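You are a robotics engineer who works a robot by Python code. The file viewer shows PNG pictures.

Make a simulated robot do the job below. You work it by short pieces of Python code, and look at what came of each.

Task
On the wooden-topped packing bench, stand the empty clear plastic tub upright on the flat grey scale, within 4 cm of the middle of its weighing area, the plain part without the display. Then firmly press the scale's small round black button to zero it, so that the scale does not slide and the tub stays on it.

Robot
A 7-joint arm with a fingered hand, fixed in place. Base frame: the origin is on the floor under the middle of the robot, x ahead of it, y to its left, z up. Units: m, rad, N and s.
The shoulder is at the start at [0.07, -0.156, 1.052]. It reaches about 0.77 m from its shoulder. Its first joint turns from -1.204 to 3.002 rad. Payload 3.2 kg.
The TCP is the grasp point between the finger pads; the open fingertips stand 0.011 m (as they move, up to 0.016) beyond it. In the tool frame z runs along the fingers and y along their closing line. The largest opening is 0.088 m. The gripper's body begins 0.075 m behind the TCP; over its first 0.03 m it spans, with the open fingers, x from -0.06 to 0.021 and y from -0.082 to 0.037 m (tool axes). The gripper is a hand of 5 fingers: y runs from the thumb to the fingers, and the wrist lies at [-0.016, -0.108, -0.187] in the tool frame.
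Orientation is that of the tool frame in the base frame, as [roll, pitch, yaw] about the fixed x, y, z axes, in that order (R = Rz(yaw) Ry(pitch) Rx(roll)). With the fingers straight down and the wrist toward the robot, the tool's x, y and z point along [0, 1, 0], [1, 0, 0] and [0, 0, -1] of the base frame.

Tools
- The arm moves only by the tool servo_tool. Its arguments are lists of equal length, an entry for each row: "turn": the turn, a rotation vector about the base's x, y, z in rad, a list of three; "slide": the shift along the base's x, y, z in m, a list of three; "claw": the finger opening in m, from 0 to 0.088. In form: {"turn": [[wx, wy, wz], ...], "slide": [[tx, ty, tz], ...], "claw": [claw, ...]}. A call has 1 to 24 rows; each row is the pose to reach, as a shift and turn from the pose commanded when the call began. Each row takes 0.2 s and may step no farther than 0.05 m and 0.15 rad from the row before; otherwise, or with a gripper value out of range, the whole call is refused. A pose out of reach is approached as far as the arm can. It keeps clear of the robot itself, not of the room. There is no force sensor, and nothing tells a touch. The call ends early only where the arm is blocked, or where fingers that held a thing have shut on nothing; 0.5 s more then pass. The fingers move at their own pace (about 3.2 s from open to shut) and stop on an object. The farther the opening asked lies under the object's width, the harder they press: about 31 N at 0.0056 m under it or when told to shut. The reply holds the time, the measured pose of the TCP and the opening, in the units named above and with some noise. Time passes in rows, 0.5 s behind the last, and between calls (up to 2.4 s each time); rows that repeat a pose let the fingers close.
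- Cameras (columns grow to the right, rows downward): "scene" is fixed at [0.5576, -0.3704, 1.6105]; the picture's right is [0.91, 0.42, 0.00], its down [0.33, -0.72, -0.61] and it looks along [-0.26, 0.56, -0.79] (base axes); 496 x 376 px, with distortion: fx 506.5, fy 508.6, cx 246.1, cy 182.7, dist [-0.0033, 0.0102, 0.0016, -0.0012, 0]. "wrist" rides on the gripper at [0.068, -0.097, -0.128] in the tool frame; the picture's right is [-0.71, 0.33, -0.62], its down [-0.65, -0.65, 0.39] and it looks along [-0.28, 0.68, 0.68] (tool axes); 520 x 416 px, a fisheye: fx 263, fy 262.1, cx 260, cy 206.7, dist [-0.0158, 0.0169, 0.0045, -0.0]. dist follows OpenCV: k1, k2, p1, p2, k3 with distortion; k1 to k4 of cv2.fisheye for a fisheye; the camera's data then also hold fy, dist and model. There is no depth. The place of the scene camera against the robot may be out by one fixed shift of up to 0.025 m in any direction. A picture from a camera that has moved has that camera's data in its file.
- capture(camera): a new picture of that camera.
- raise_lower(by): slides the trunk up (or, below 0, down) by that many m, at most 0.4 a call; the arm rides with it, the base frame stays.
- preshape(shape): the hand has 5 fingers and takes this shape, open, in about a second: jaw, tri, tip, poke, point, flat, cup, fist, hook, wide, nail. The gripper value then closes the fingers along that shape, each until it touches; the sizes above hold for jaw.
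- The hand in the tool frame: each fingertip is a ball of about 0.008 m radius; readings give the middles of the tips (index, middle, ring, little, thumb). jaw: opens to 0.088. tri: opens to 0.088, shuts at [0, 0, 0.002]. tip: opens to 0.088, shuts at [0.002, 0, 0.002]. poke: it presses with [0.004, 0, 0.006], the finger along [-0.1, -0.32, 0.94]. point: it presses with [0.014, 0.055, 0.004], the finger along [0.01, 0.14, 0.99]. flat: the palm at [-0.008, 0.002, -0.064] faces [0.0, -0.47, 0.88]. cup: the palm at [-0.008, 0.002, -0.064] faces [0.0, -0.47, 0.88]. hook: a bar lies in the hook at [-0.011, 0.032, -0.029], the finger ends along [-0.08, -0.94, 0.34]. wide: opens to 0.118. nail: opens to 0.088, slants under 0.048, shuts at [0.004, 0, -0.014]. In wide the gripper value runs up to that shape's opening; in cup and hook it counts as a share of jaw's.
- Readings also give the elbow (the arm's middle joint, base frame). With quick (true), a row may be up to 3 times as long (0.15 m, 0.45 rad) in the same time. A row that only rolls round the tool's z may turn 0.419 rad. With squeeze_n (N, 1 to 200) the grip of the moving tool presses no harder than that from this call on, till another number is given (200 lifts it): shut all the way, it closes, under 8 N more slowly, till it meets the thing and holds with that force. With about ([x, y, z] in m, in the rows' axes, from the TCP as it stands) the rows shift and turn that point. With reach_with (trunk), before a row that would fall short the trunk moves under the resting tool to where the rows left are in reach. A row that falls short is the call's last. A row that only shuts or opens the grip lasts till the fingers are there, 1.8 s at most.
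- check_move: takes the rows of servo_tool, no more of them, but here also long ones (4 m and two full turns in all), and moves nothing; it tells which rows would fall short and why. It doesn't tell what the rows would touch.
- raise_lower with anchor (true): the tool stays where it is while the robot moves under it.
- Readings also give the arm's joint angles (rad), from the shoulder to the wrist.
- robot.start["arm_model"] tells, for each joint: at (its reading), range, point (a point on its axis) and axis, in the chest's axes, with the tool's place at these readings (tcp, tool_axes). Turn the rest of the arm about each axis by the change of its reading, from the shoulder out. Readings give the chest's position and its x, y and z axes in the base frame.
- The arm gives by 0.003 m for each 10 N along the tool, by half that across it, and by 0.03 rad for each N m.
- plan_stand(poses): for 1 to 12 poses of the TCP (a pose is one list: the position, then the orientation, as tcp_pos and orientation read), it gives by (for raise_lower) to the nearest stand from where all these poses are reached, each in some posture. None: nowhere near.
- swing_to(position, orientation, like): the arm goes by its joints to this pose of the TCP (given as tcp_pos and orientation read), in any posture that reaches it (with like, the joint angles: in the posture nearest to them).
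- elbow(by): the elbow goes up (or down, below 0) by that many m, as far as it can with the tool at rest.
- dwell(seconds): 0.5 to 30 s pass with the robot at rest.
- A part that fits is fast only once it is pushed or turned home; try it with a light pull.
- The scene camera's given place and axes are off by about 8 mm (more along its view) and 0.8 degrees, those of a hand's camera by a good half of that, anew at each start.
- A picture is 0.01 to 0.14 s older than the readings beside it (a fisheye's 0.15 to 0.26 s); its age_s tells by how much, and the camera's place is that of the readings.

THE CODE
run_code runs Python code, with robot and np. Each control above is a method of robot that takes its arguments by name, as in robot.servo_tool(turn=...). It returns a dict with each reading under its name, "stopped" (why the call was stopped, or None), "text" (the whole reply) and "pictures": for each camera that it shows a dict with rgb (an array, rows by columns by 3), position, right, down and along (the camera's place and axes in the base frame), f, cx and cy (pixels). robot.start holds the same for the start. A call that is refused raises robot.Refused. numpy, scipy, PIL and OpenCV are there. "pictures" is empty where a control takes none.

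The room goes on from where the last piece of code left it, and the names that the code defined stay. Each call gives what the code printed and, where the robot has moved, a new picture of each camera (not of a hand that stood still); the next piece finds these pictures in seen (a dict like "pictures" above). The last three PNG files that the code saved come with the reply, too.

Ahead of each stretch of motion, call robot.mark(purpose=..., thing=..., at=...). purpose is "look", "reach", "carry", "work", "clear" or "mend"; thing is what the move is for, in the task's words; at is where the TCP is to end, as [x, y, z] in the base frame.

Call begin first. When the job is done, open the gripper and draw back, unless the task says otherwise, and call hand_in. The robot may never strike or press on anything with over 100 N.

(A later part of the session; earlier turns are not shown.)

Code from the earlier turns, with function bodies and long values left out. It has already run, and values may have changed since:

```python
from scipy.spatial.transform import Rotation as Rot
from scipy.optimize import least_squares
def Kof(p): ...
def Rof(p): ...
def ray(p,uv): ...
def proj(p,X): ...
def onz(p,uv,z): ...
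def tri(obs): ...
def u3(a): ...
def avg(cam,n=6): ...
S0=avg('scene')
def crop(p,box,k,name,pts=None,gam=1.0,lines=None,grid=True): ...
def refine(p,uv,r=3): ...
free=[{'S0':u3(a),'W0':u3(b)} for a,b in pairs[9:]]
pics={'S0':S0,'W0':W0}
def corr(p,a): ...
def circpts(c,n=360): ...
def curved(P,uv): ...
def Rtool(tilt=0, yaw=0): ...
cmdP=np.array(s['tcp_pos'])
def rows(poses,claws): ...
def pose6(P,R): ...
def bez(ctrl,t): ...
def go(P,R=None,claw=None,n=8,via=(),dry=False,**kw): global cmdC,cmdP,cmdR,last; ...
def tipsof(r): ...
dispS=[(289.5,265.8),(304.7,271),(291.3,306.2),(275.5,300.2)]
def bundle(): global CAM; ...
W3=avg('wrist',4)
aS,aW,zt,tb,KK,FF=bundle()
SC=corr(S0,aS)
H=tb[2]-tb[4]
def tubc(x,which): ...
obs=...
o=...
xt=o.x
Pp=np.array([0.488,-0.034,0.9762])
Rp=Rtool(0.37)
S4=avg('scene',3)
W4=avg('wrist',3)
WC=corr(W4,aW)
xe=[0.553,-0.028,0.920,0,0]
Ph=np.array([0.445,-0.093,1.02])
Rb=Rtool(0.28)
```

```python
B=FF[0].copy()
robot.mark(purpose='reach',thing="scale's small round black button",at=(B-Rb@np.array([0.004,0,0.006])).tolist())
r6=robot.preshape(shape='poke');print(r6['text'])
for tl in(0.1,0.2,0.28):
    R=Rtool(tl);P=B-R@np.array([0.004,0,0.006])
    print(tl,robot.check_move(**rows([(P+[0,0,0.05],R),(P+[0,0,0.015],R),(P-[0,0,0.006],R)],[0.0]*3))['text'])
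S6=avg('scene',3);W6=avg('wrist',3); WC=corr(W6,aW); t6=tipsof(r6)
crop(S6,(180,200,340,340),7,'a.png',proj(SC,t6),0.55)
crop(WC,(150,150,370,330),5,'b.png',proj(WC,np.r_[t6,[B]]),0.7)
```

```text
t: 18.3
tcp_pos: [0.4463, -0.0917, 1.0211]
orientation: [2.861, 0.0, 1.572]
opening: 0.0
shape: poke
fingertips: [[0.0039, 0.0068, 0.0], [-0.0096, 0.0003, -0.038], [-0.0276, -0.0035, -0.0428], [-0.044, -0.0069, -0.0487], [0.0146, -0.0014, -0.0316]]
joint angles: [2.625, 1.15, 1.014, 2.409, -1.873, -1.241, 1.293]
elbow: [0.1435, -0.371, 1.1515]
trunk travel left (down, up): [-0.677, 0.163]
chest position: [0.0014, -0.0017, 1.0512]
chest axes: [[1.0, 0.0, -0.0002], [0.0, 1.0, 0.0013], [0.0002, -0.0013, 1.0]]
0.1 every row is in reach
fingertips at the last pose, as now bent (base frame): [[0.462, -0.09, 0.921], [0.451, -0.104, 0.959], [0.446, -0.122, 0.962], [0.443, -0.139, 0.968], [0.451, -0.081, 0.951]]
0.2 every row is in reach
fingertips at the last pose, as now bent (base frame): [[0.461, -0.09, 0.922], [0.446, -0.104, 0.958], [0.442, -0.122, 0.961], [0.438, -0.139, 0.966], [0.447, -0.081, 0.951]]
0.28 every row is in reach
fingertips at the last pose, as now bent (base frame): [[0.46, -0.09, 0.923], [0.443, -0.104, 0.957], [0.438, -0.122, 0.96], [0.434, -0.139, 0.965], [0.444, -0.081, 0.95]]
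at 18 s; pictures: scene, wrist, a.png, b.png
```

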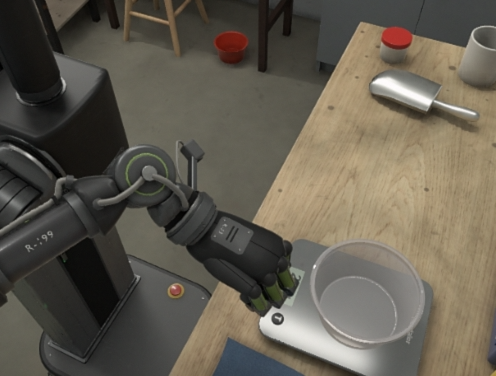

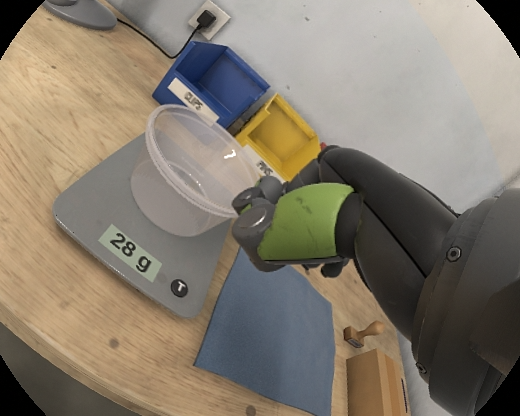

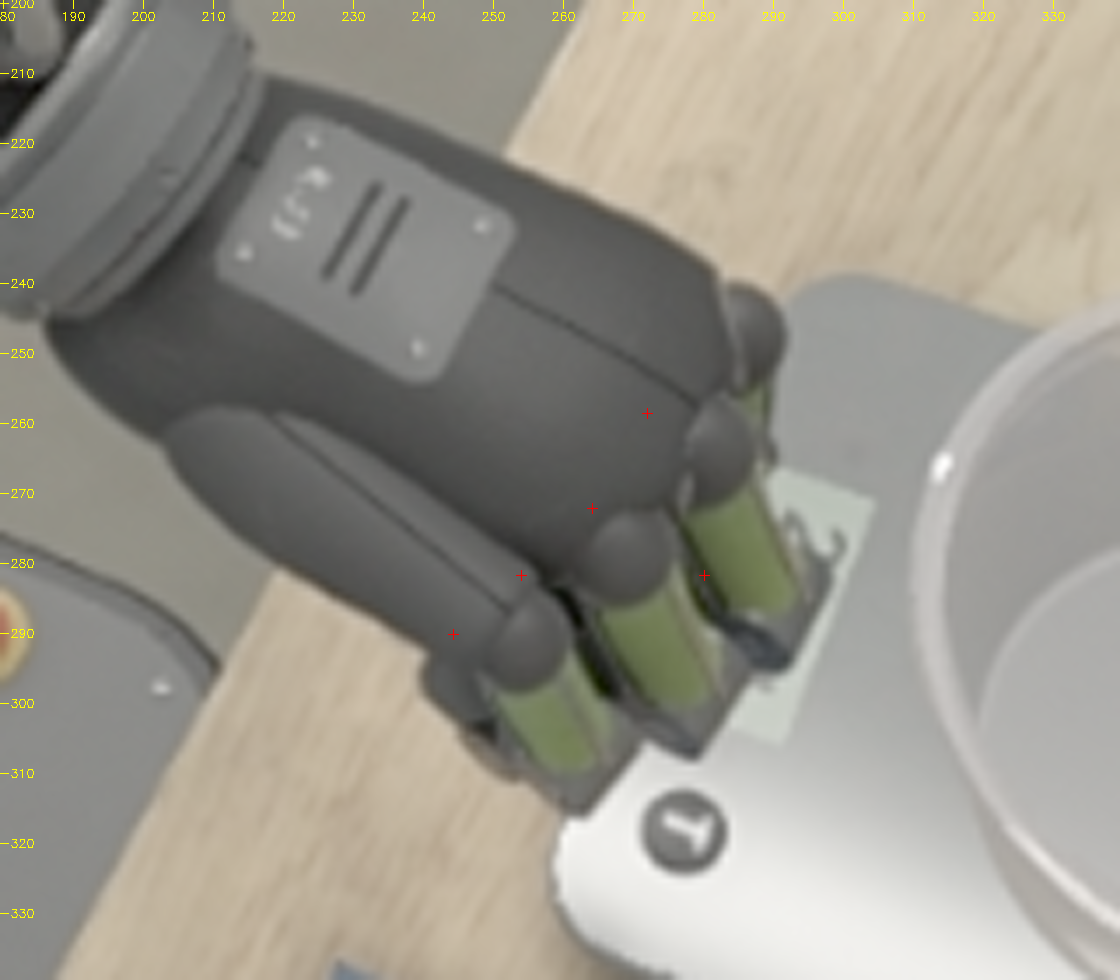

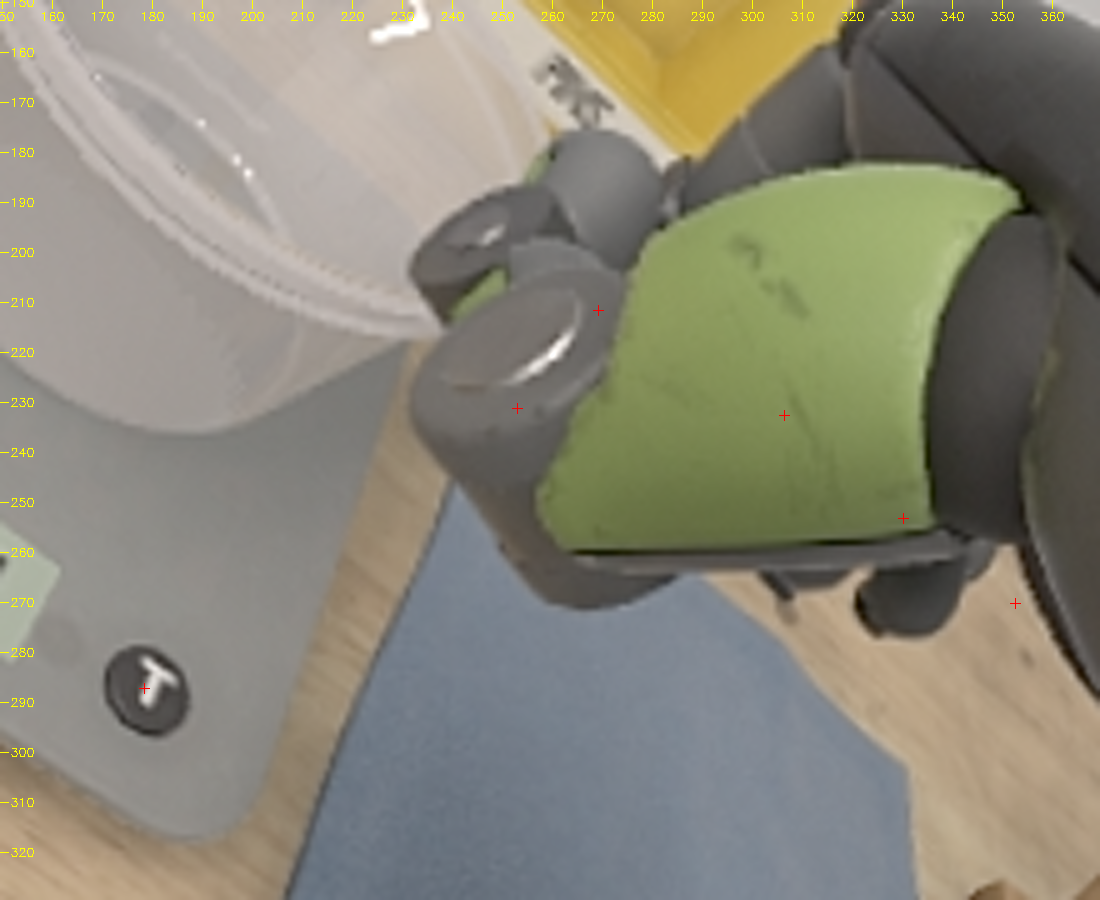

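```python
Pb=B-Rb@np.array([0.004,0.003,0.007])
Pdn=Pb-[0,0,0.0045]
robot.mark(purpose='reach',thing="scale's small round black button",at=(Pb+[0,0,0.008]).tolist())
r7=go(Pb+[0,0,0.008],Rb,0.0,n=6,via=[np.array([0.445,-0.094,0.96])])
err=np.array(r7['tcp_pos'])-cmdP;print('err',err)
if not r7['stopped'] and np.abs(err).max()<0.003:
    robot.mark(purpose='work',thing="scale's small round black button",at=Pdn.tolist())
    r8=go(Pdn,Rb,0.0,n=4); print(Pdn,tipsof(r8))
S8=avg('scene',2);W8=avg('wrist',2)
crop(S8,(200,215,445,376),5,'a.png',None,0.6)
crop(W8,(100,60,370,330),4,'b.png',None,0.8)
```

```text
None t: 20.4
tcp_pos: [0.4524, -0.0945, 0.9352]
orientation: [2.861, 0.0, 1.572]
opening: 0.0
shape: poke
fingertips: [[0.0047, 0.0007, -0.0018], [-0.009, -0.001, -0.0408], [-0.0276, -0.0041, -0.0472], [-0.0426, -0.0072, -0.053], [0.0074, -0.0057, -0.0326]]
joint angles: [2.47, 1.168, 0.827, 2.499, -2.236, -1.15, 1.484]
elbow: [0.1561, -0.3744, 1.1321]
joints allow a turn about the tool's z of: [1.745, -4.189]
trunk travel left (down, up): [-0.677, 0.163]
chest position: [0.0016, -0.0016, 1.0512]
chest axes: [[1.0, 0.0, -0.0003], [0.0, 1.0, 0.0013], [0.0003, -0.0013, 1.0]]
err [ 0.0025 -0.0001  0.0018]
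None t: 21.6
tcp_pos: [0.4496, -0.0942, 0.9235]
orientation: [2.859, 0.0, 1.572]
opening: 0.0
shape: poke
fingertips: [[0.0047, 0.0022, -0.0017], [-0.009, -0.001, -0.0408], [-0.0276, -0.0041, -0.0472], [-0.0426, -0.0072, -0.053], [0.0074, -0.0057, -0.0326]]
joint angles: [2.445, 1.161, 0.805, 2.508, -2.29, -1.143, 1.517]
elbow: [0.1597, -0.3764, 1.1315]
joints allow a turn about the tool's z of: [2.793, -4.189]
trunk travel left (down, up): [-0.677, 0.163]
chest position: [0.0012, -0.0016, 1.0513]
chest axes: [[1.0, 0.0, 0.0], [0.0, 1.0, 0.0012], [0.0, -0.0012, 1.0]]
[ 0.4499 -0.0944  0.9209] [[ 0.4512 -0.0895  0.9257]
 [ 0.4373 -0.1032  0.9624]
 [ 0.4325 -0.1218  0.9677]
 [ 0.428  -0.1368  0.9724]
 [ 0.435  -0.0868  0.9532]]
at 22 s; pictures: scene, wrist, a.png, b.png
```

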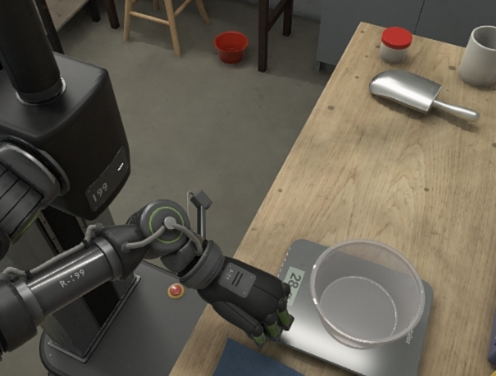

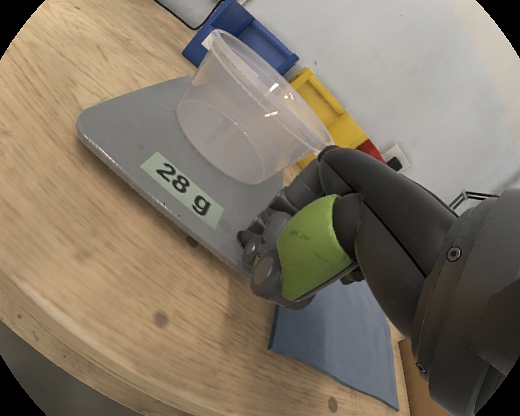

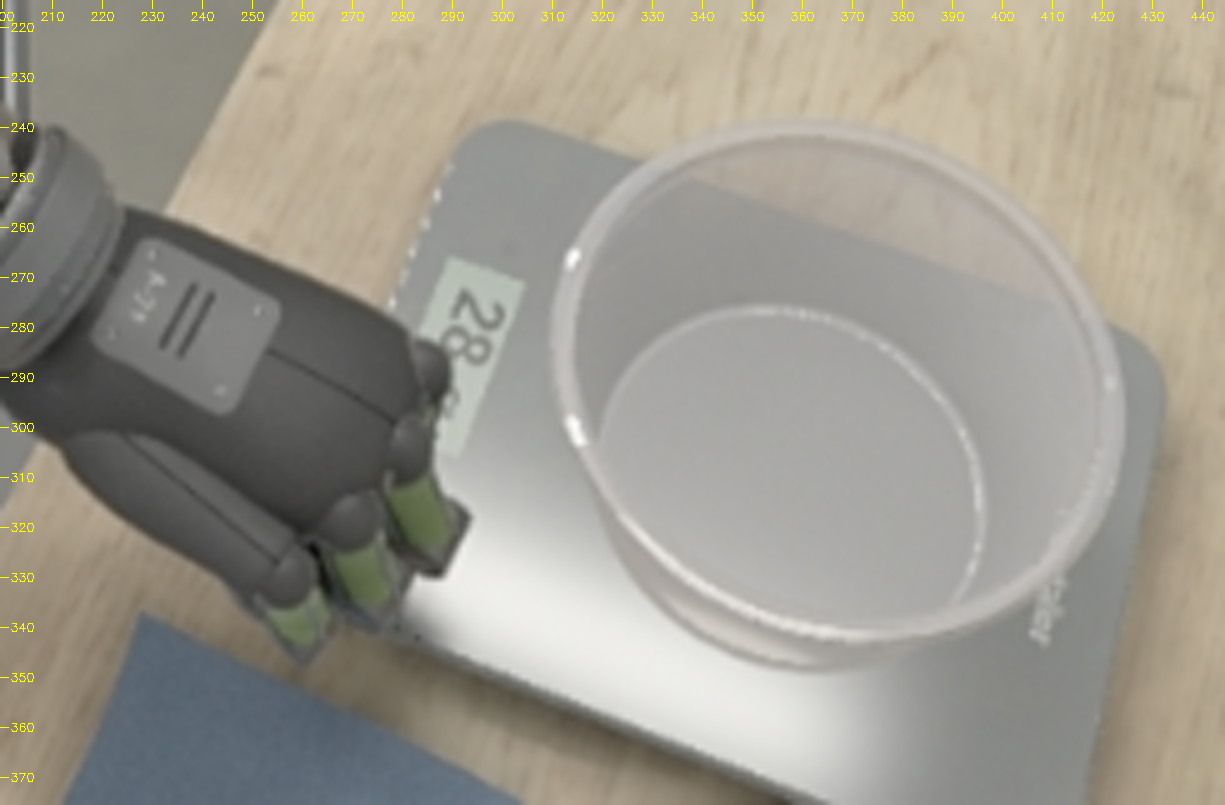

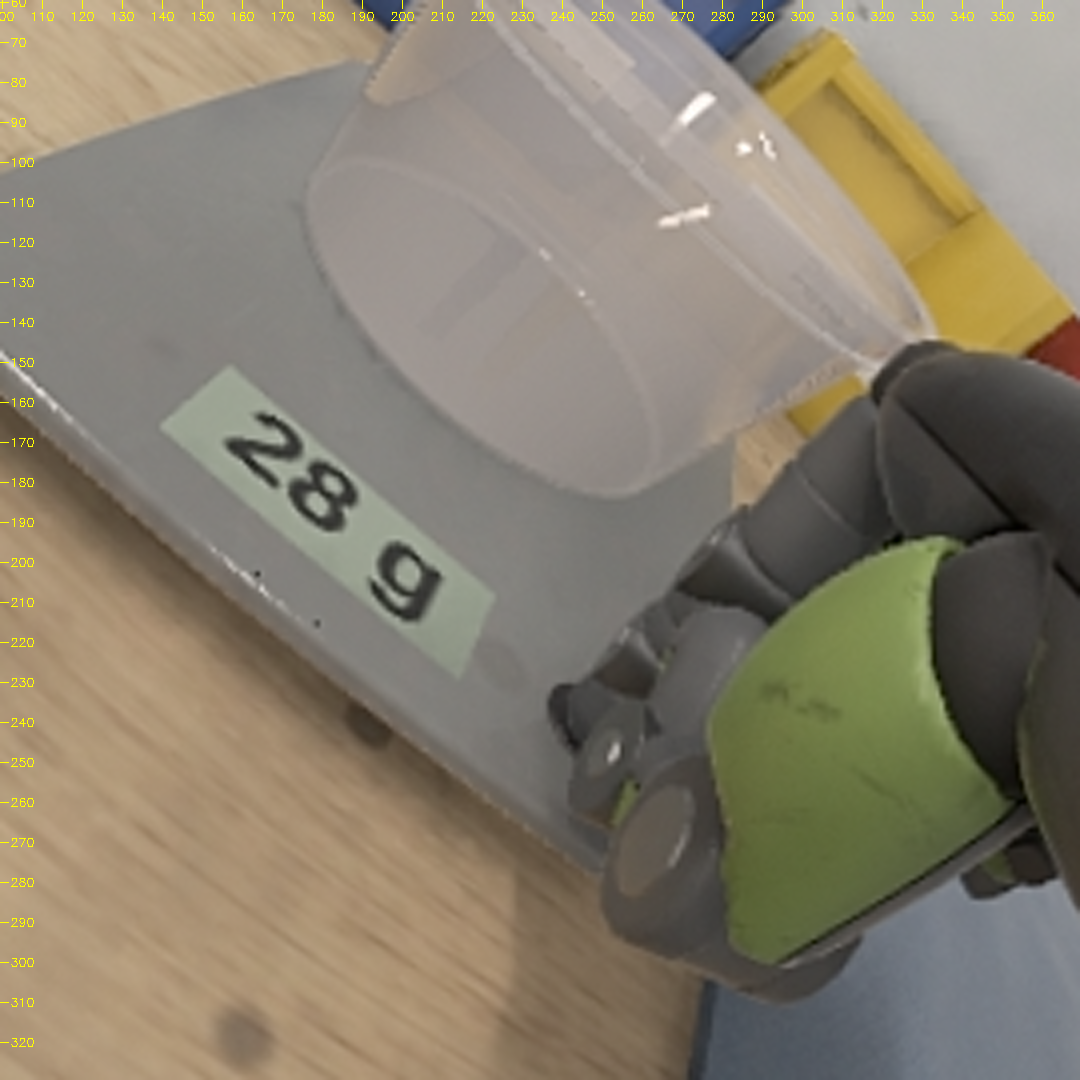

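```python
Pdn2=Pdn+[0.0007,0,-0.003]
robot.mark(purpose='work',thing="scale's small round black button",at=Pdn2.tolist())
r9=go(Pdn2,Rb,0.0,n=2); print(Pdn2,tipsof(r9))
W9=avg('wrist',2)
crop(W9,(130,140,330,320),5,'b.png',proj(corr(W9,aW),np.r_[FF[[0,2,3,4,5]],tipsof(r9)[:1]]),0.8)
```

```text
None t: 22.4
tcp_pos: [0.4493, -0.094, 0.9237]
orientation: [2.854, -0.004, 1.575]
opening: 0.0
shape: poke
fingertips: [[0.0028, 0.0027, -0.0009], [-0.009, -0.001, -0.0408], [-0.0276, -0.0041, -0.0472], [-0.0426, -0.0072, -0.053], [0.0069, -0.0047, -0.0341]]
joint angles: [2.443, 1.162, 0.803, 2.51, -2.3, -1.141, 1.522]
elbow: [0.1597, -0.3764, 1.1315]
joints allow a turn about the tool's z of: [2.793, -4.189]
trunk travel left (down, up): [-0.677, 0.163]
chest position: [-0.0012, -0.0011, 1.0527]
chest axes: [[1.0, 0.0, 0.001], [0.0, 1.0, 0.001], [-0.001, -0.001, 1.0]]
[ 0.4506 -0.0944  0.9179] [[ 0.4516 -0.0912  0.9253]
 [ 0.4368 -0.1032  0.9625]
 [ 0.4321 -0.1218  0.9677]
 [ 0.4275 -0.1369  0.9723]
 [ 0.4351 -0.0873  0.9551]]
at 22 s; pictures: scene, wrist, b.png
```

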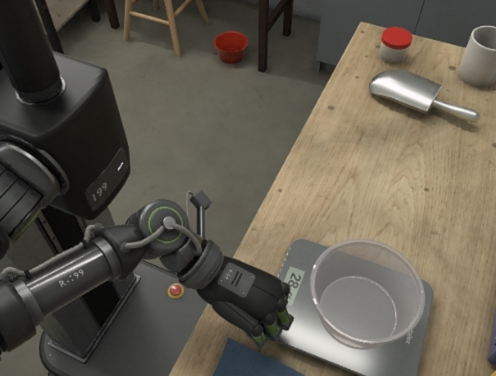

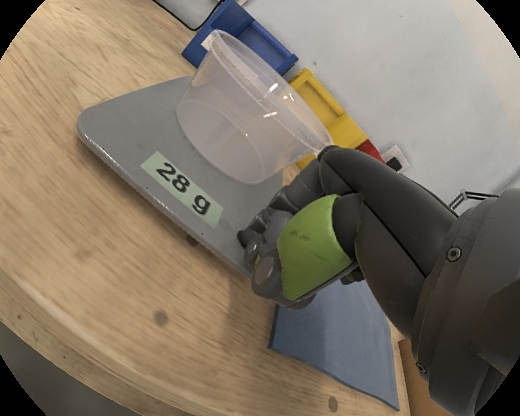

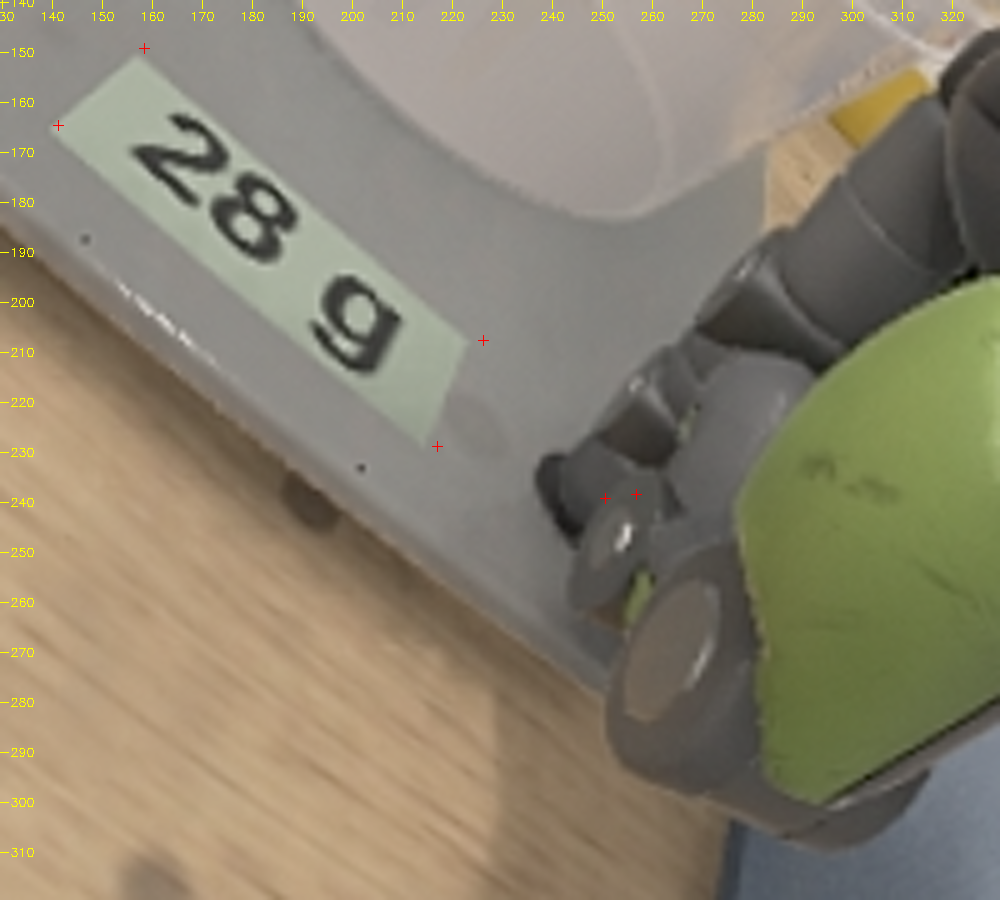

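```python
Pu=Pb+[-0.002,0,0.035]
robot.mark(purpose='clear',thing="scale's small round black button",at=Pu.tolist())
r10=go(Pu,Rb,0.0,n=5)
```

```text
None t: 24.3
tcp_pos: [0.4489, -0.0945, 0.9613]
orientation: [2.86, 0.001, 1.573]
opening: 0.0
shape: poke
fingertips: [[0.0037, 0.0025, -0.0013], [-0.009, -0.001, -0.0408], [-0.0276, -0.0041, -0.0472], [-0.0426, -0.0072, -0.053], [0.0069, -0.0047, -0.0341]]
joint angles: [2.541, 1.168, 0.873, 2.487, -2.112, -1.173, 1.421]
elbow: [0.1529, -0.3779, 1.1381]
joints allow a turn about the tool's z of: [1.745, -4.014]
trunk travel left (down, up): [-0.677, 0.163]
chest position: [0.0003, -0.001, 1.0514]
chest axes: [[1.0, 0.0, -0.0003], [0.0, 1.0, 0.0013], [0.0003, -0.0013, 1.0]]
at 24 s; pictures: scene, wrist
```

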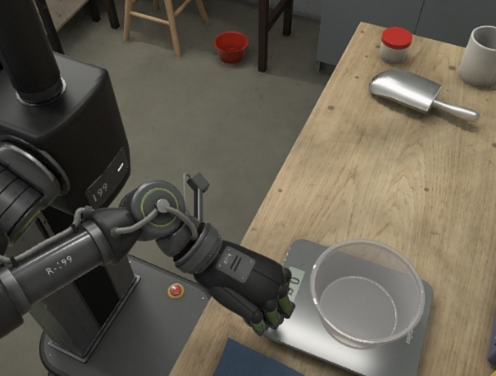

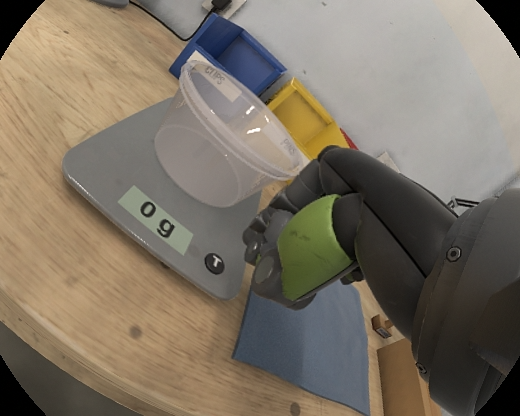

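```python
Pe=np.array([0.425,-0.09,1.09]);Re=Rtool(0.2)
ck=robot.check_move(**rows([(Pe,Re)],[0.0]))['text'];print(ck)
if ck.startswith('every'):
    robot.mark(purpose='clear',thing='flat grey scale',at=Pe.tolist())
    r11=go(Pe,Re,0.0,n=6)
    print(robot.preshape(shape='jaw')['text'])
S9=avg('scene',4)
obs=[(SC,'rim',[(314,266),(330,247.5),(360,240),(395,250),(415,272),(422,298),(410,328),(375,342),(340,332),(314.5,301)]),(SC,'base',[(330,284),(355,276.5),(378,284),(392,300),(395.5,322)])]
o=least_squares(lambda x:np.concatenate([curved(proj(c,tubc([x[0],x[1],0.92,x[2],x[3]],w)),uv) for c,w,uv in obs]),[0.55,-0.035,0,0],x_scale=0.01);print(o.x)
crop(S9,(245,215,445,376),6,'a.png',dispS+[(277.3,318),(310,240.3),(431,305),(424,338),(417,372),(320,357),(362,374)],0.9,[proj(SC,tubc([*o.x[:2],0.92,*o.x[2:]],w)[::6]) for w in('rim','base')])
```

```text
every row is in reach
fingertips at the last pose, as now bent (base frame): [[0.427, -0.086, 1.093], [0.417, -0.1, 1.13], [0.412, -0.118, 1.137], [0.408, -0.133, 1.142], [0.414, -0.083, 1.124]]
None t: 26.0
tcp_pos: [0.4247, -0.0893, 1.0907]
orientation: [2.942, 0.004, 1.568]
opening: 0.0
shape: poke
fingertips: [[0.0037, 0.0025, -0.0013], [-0.009, -0.001, -0.0408], [-0.0276, -0.0041, -0.0472], [-0.0426, -0.0072, -0.053], [0.0069, -0.0047, -0.0341]]
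joint angles: [2.676, 1.08, 1.215, 2.234, -1.553, -1.398, 1.129]
elbow: [0.1405, -0.3651, 1.1741]
joints allow a turn about the tool's z of: [2.793, -3.316]
trunk travel left (down, up): [-0.677, 0.163]
chest position: [0.0003, -0.0009, 1.0514]
chest axes: [[1.0, 0.0, -0.0003], [0.0, 1.0, 0.0012], [0.0003, -0.0012, 1.0]]
t: 26.9
tcp_pos: [0.4247, -0.0893, 1.0902]
orientation: [2.942, 0.004, 1.568]
opening: 0.0814
shape: jaw
fingertips: [[0.0074, 0.0446, -0.0002], [-0.0104, 0.0456, 0.0047], [-0.0289, 0.0443, 0.0018], [-0.0471, 0.0377, -0.0152], [0.0007, -0.0491, 0.0029]]
joint angles: [2.674, 1.08, 1.215, 2.236, -1.555, -1.398, 1.131]
elbow: [0.1405, -0.3651, 1.1741]
trunk travel left (down, up): [-0.677, 0.163]
chest position: [0.0003, -0.001, 1.0514]
chest axes: [[1.0, 0.0, -0.0003], [0.0, 1.0, 0.0012], [0.0003, -0.0012, 1.0]]
[ 0.5534 -0.032   0.0192 -0.0091]
at 27 s; pictures: scene, wrist, a.png
```

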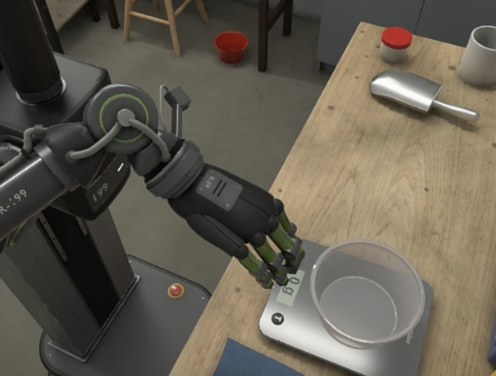

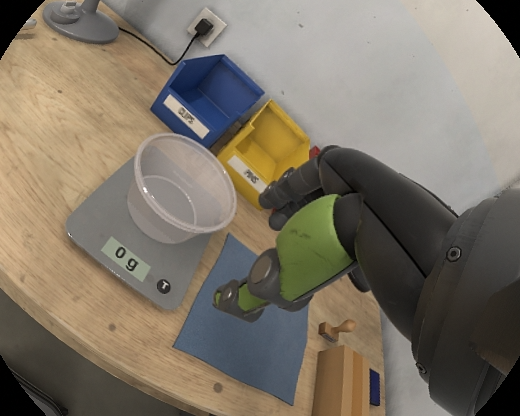

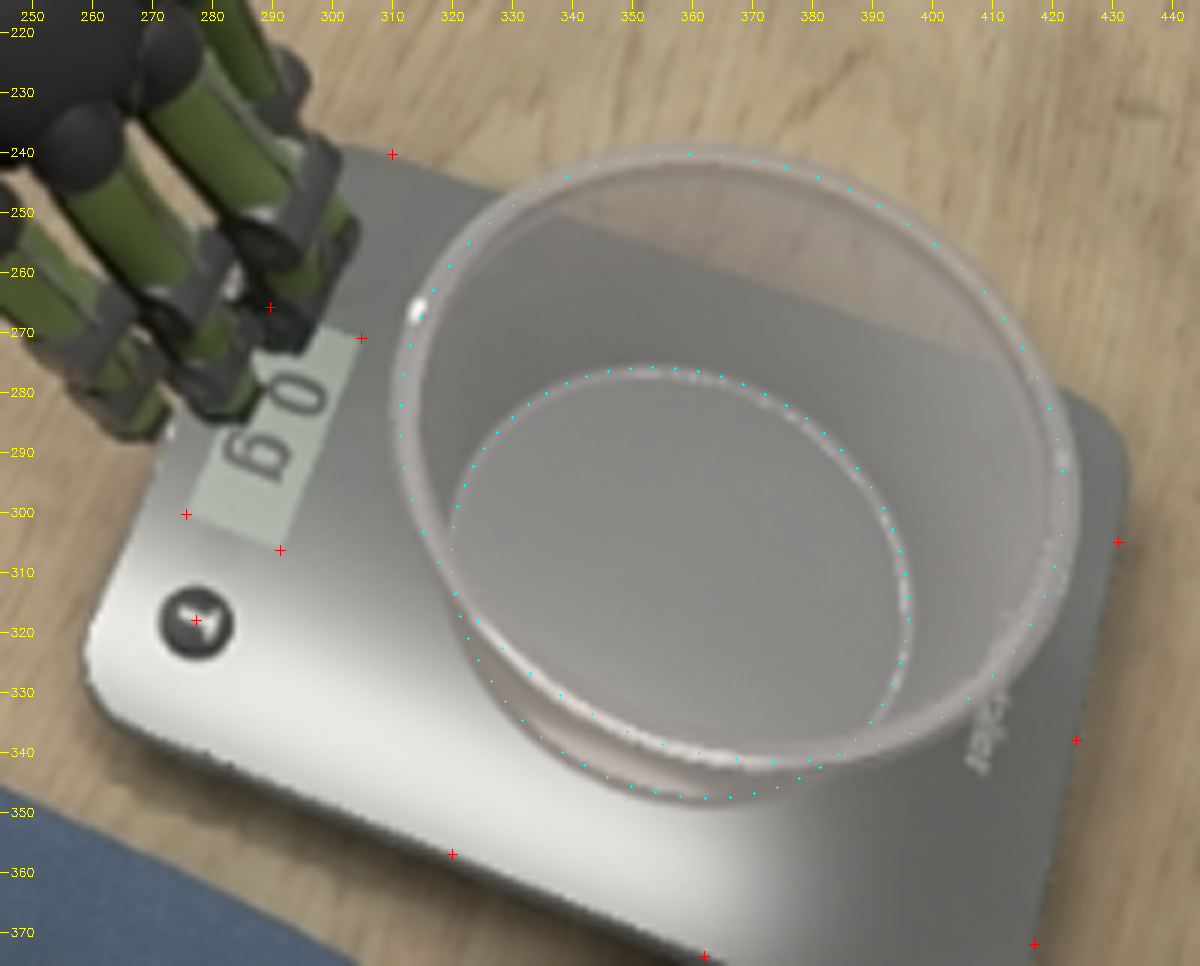

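Request:
hand_in()

```text
Handed in.
```

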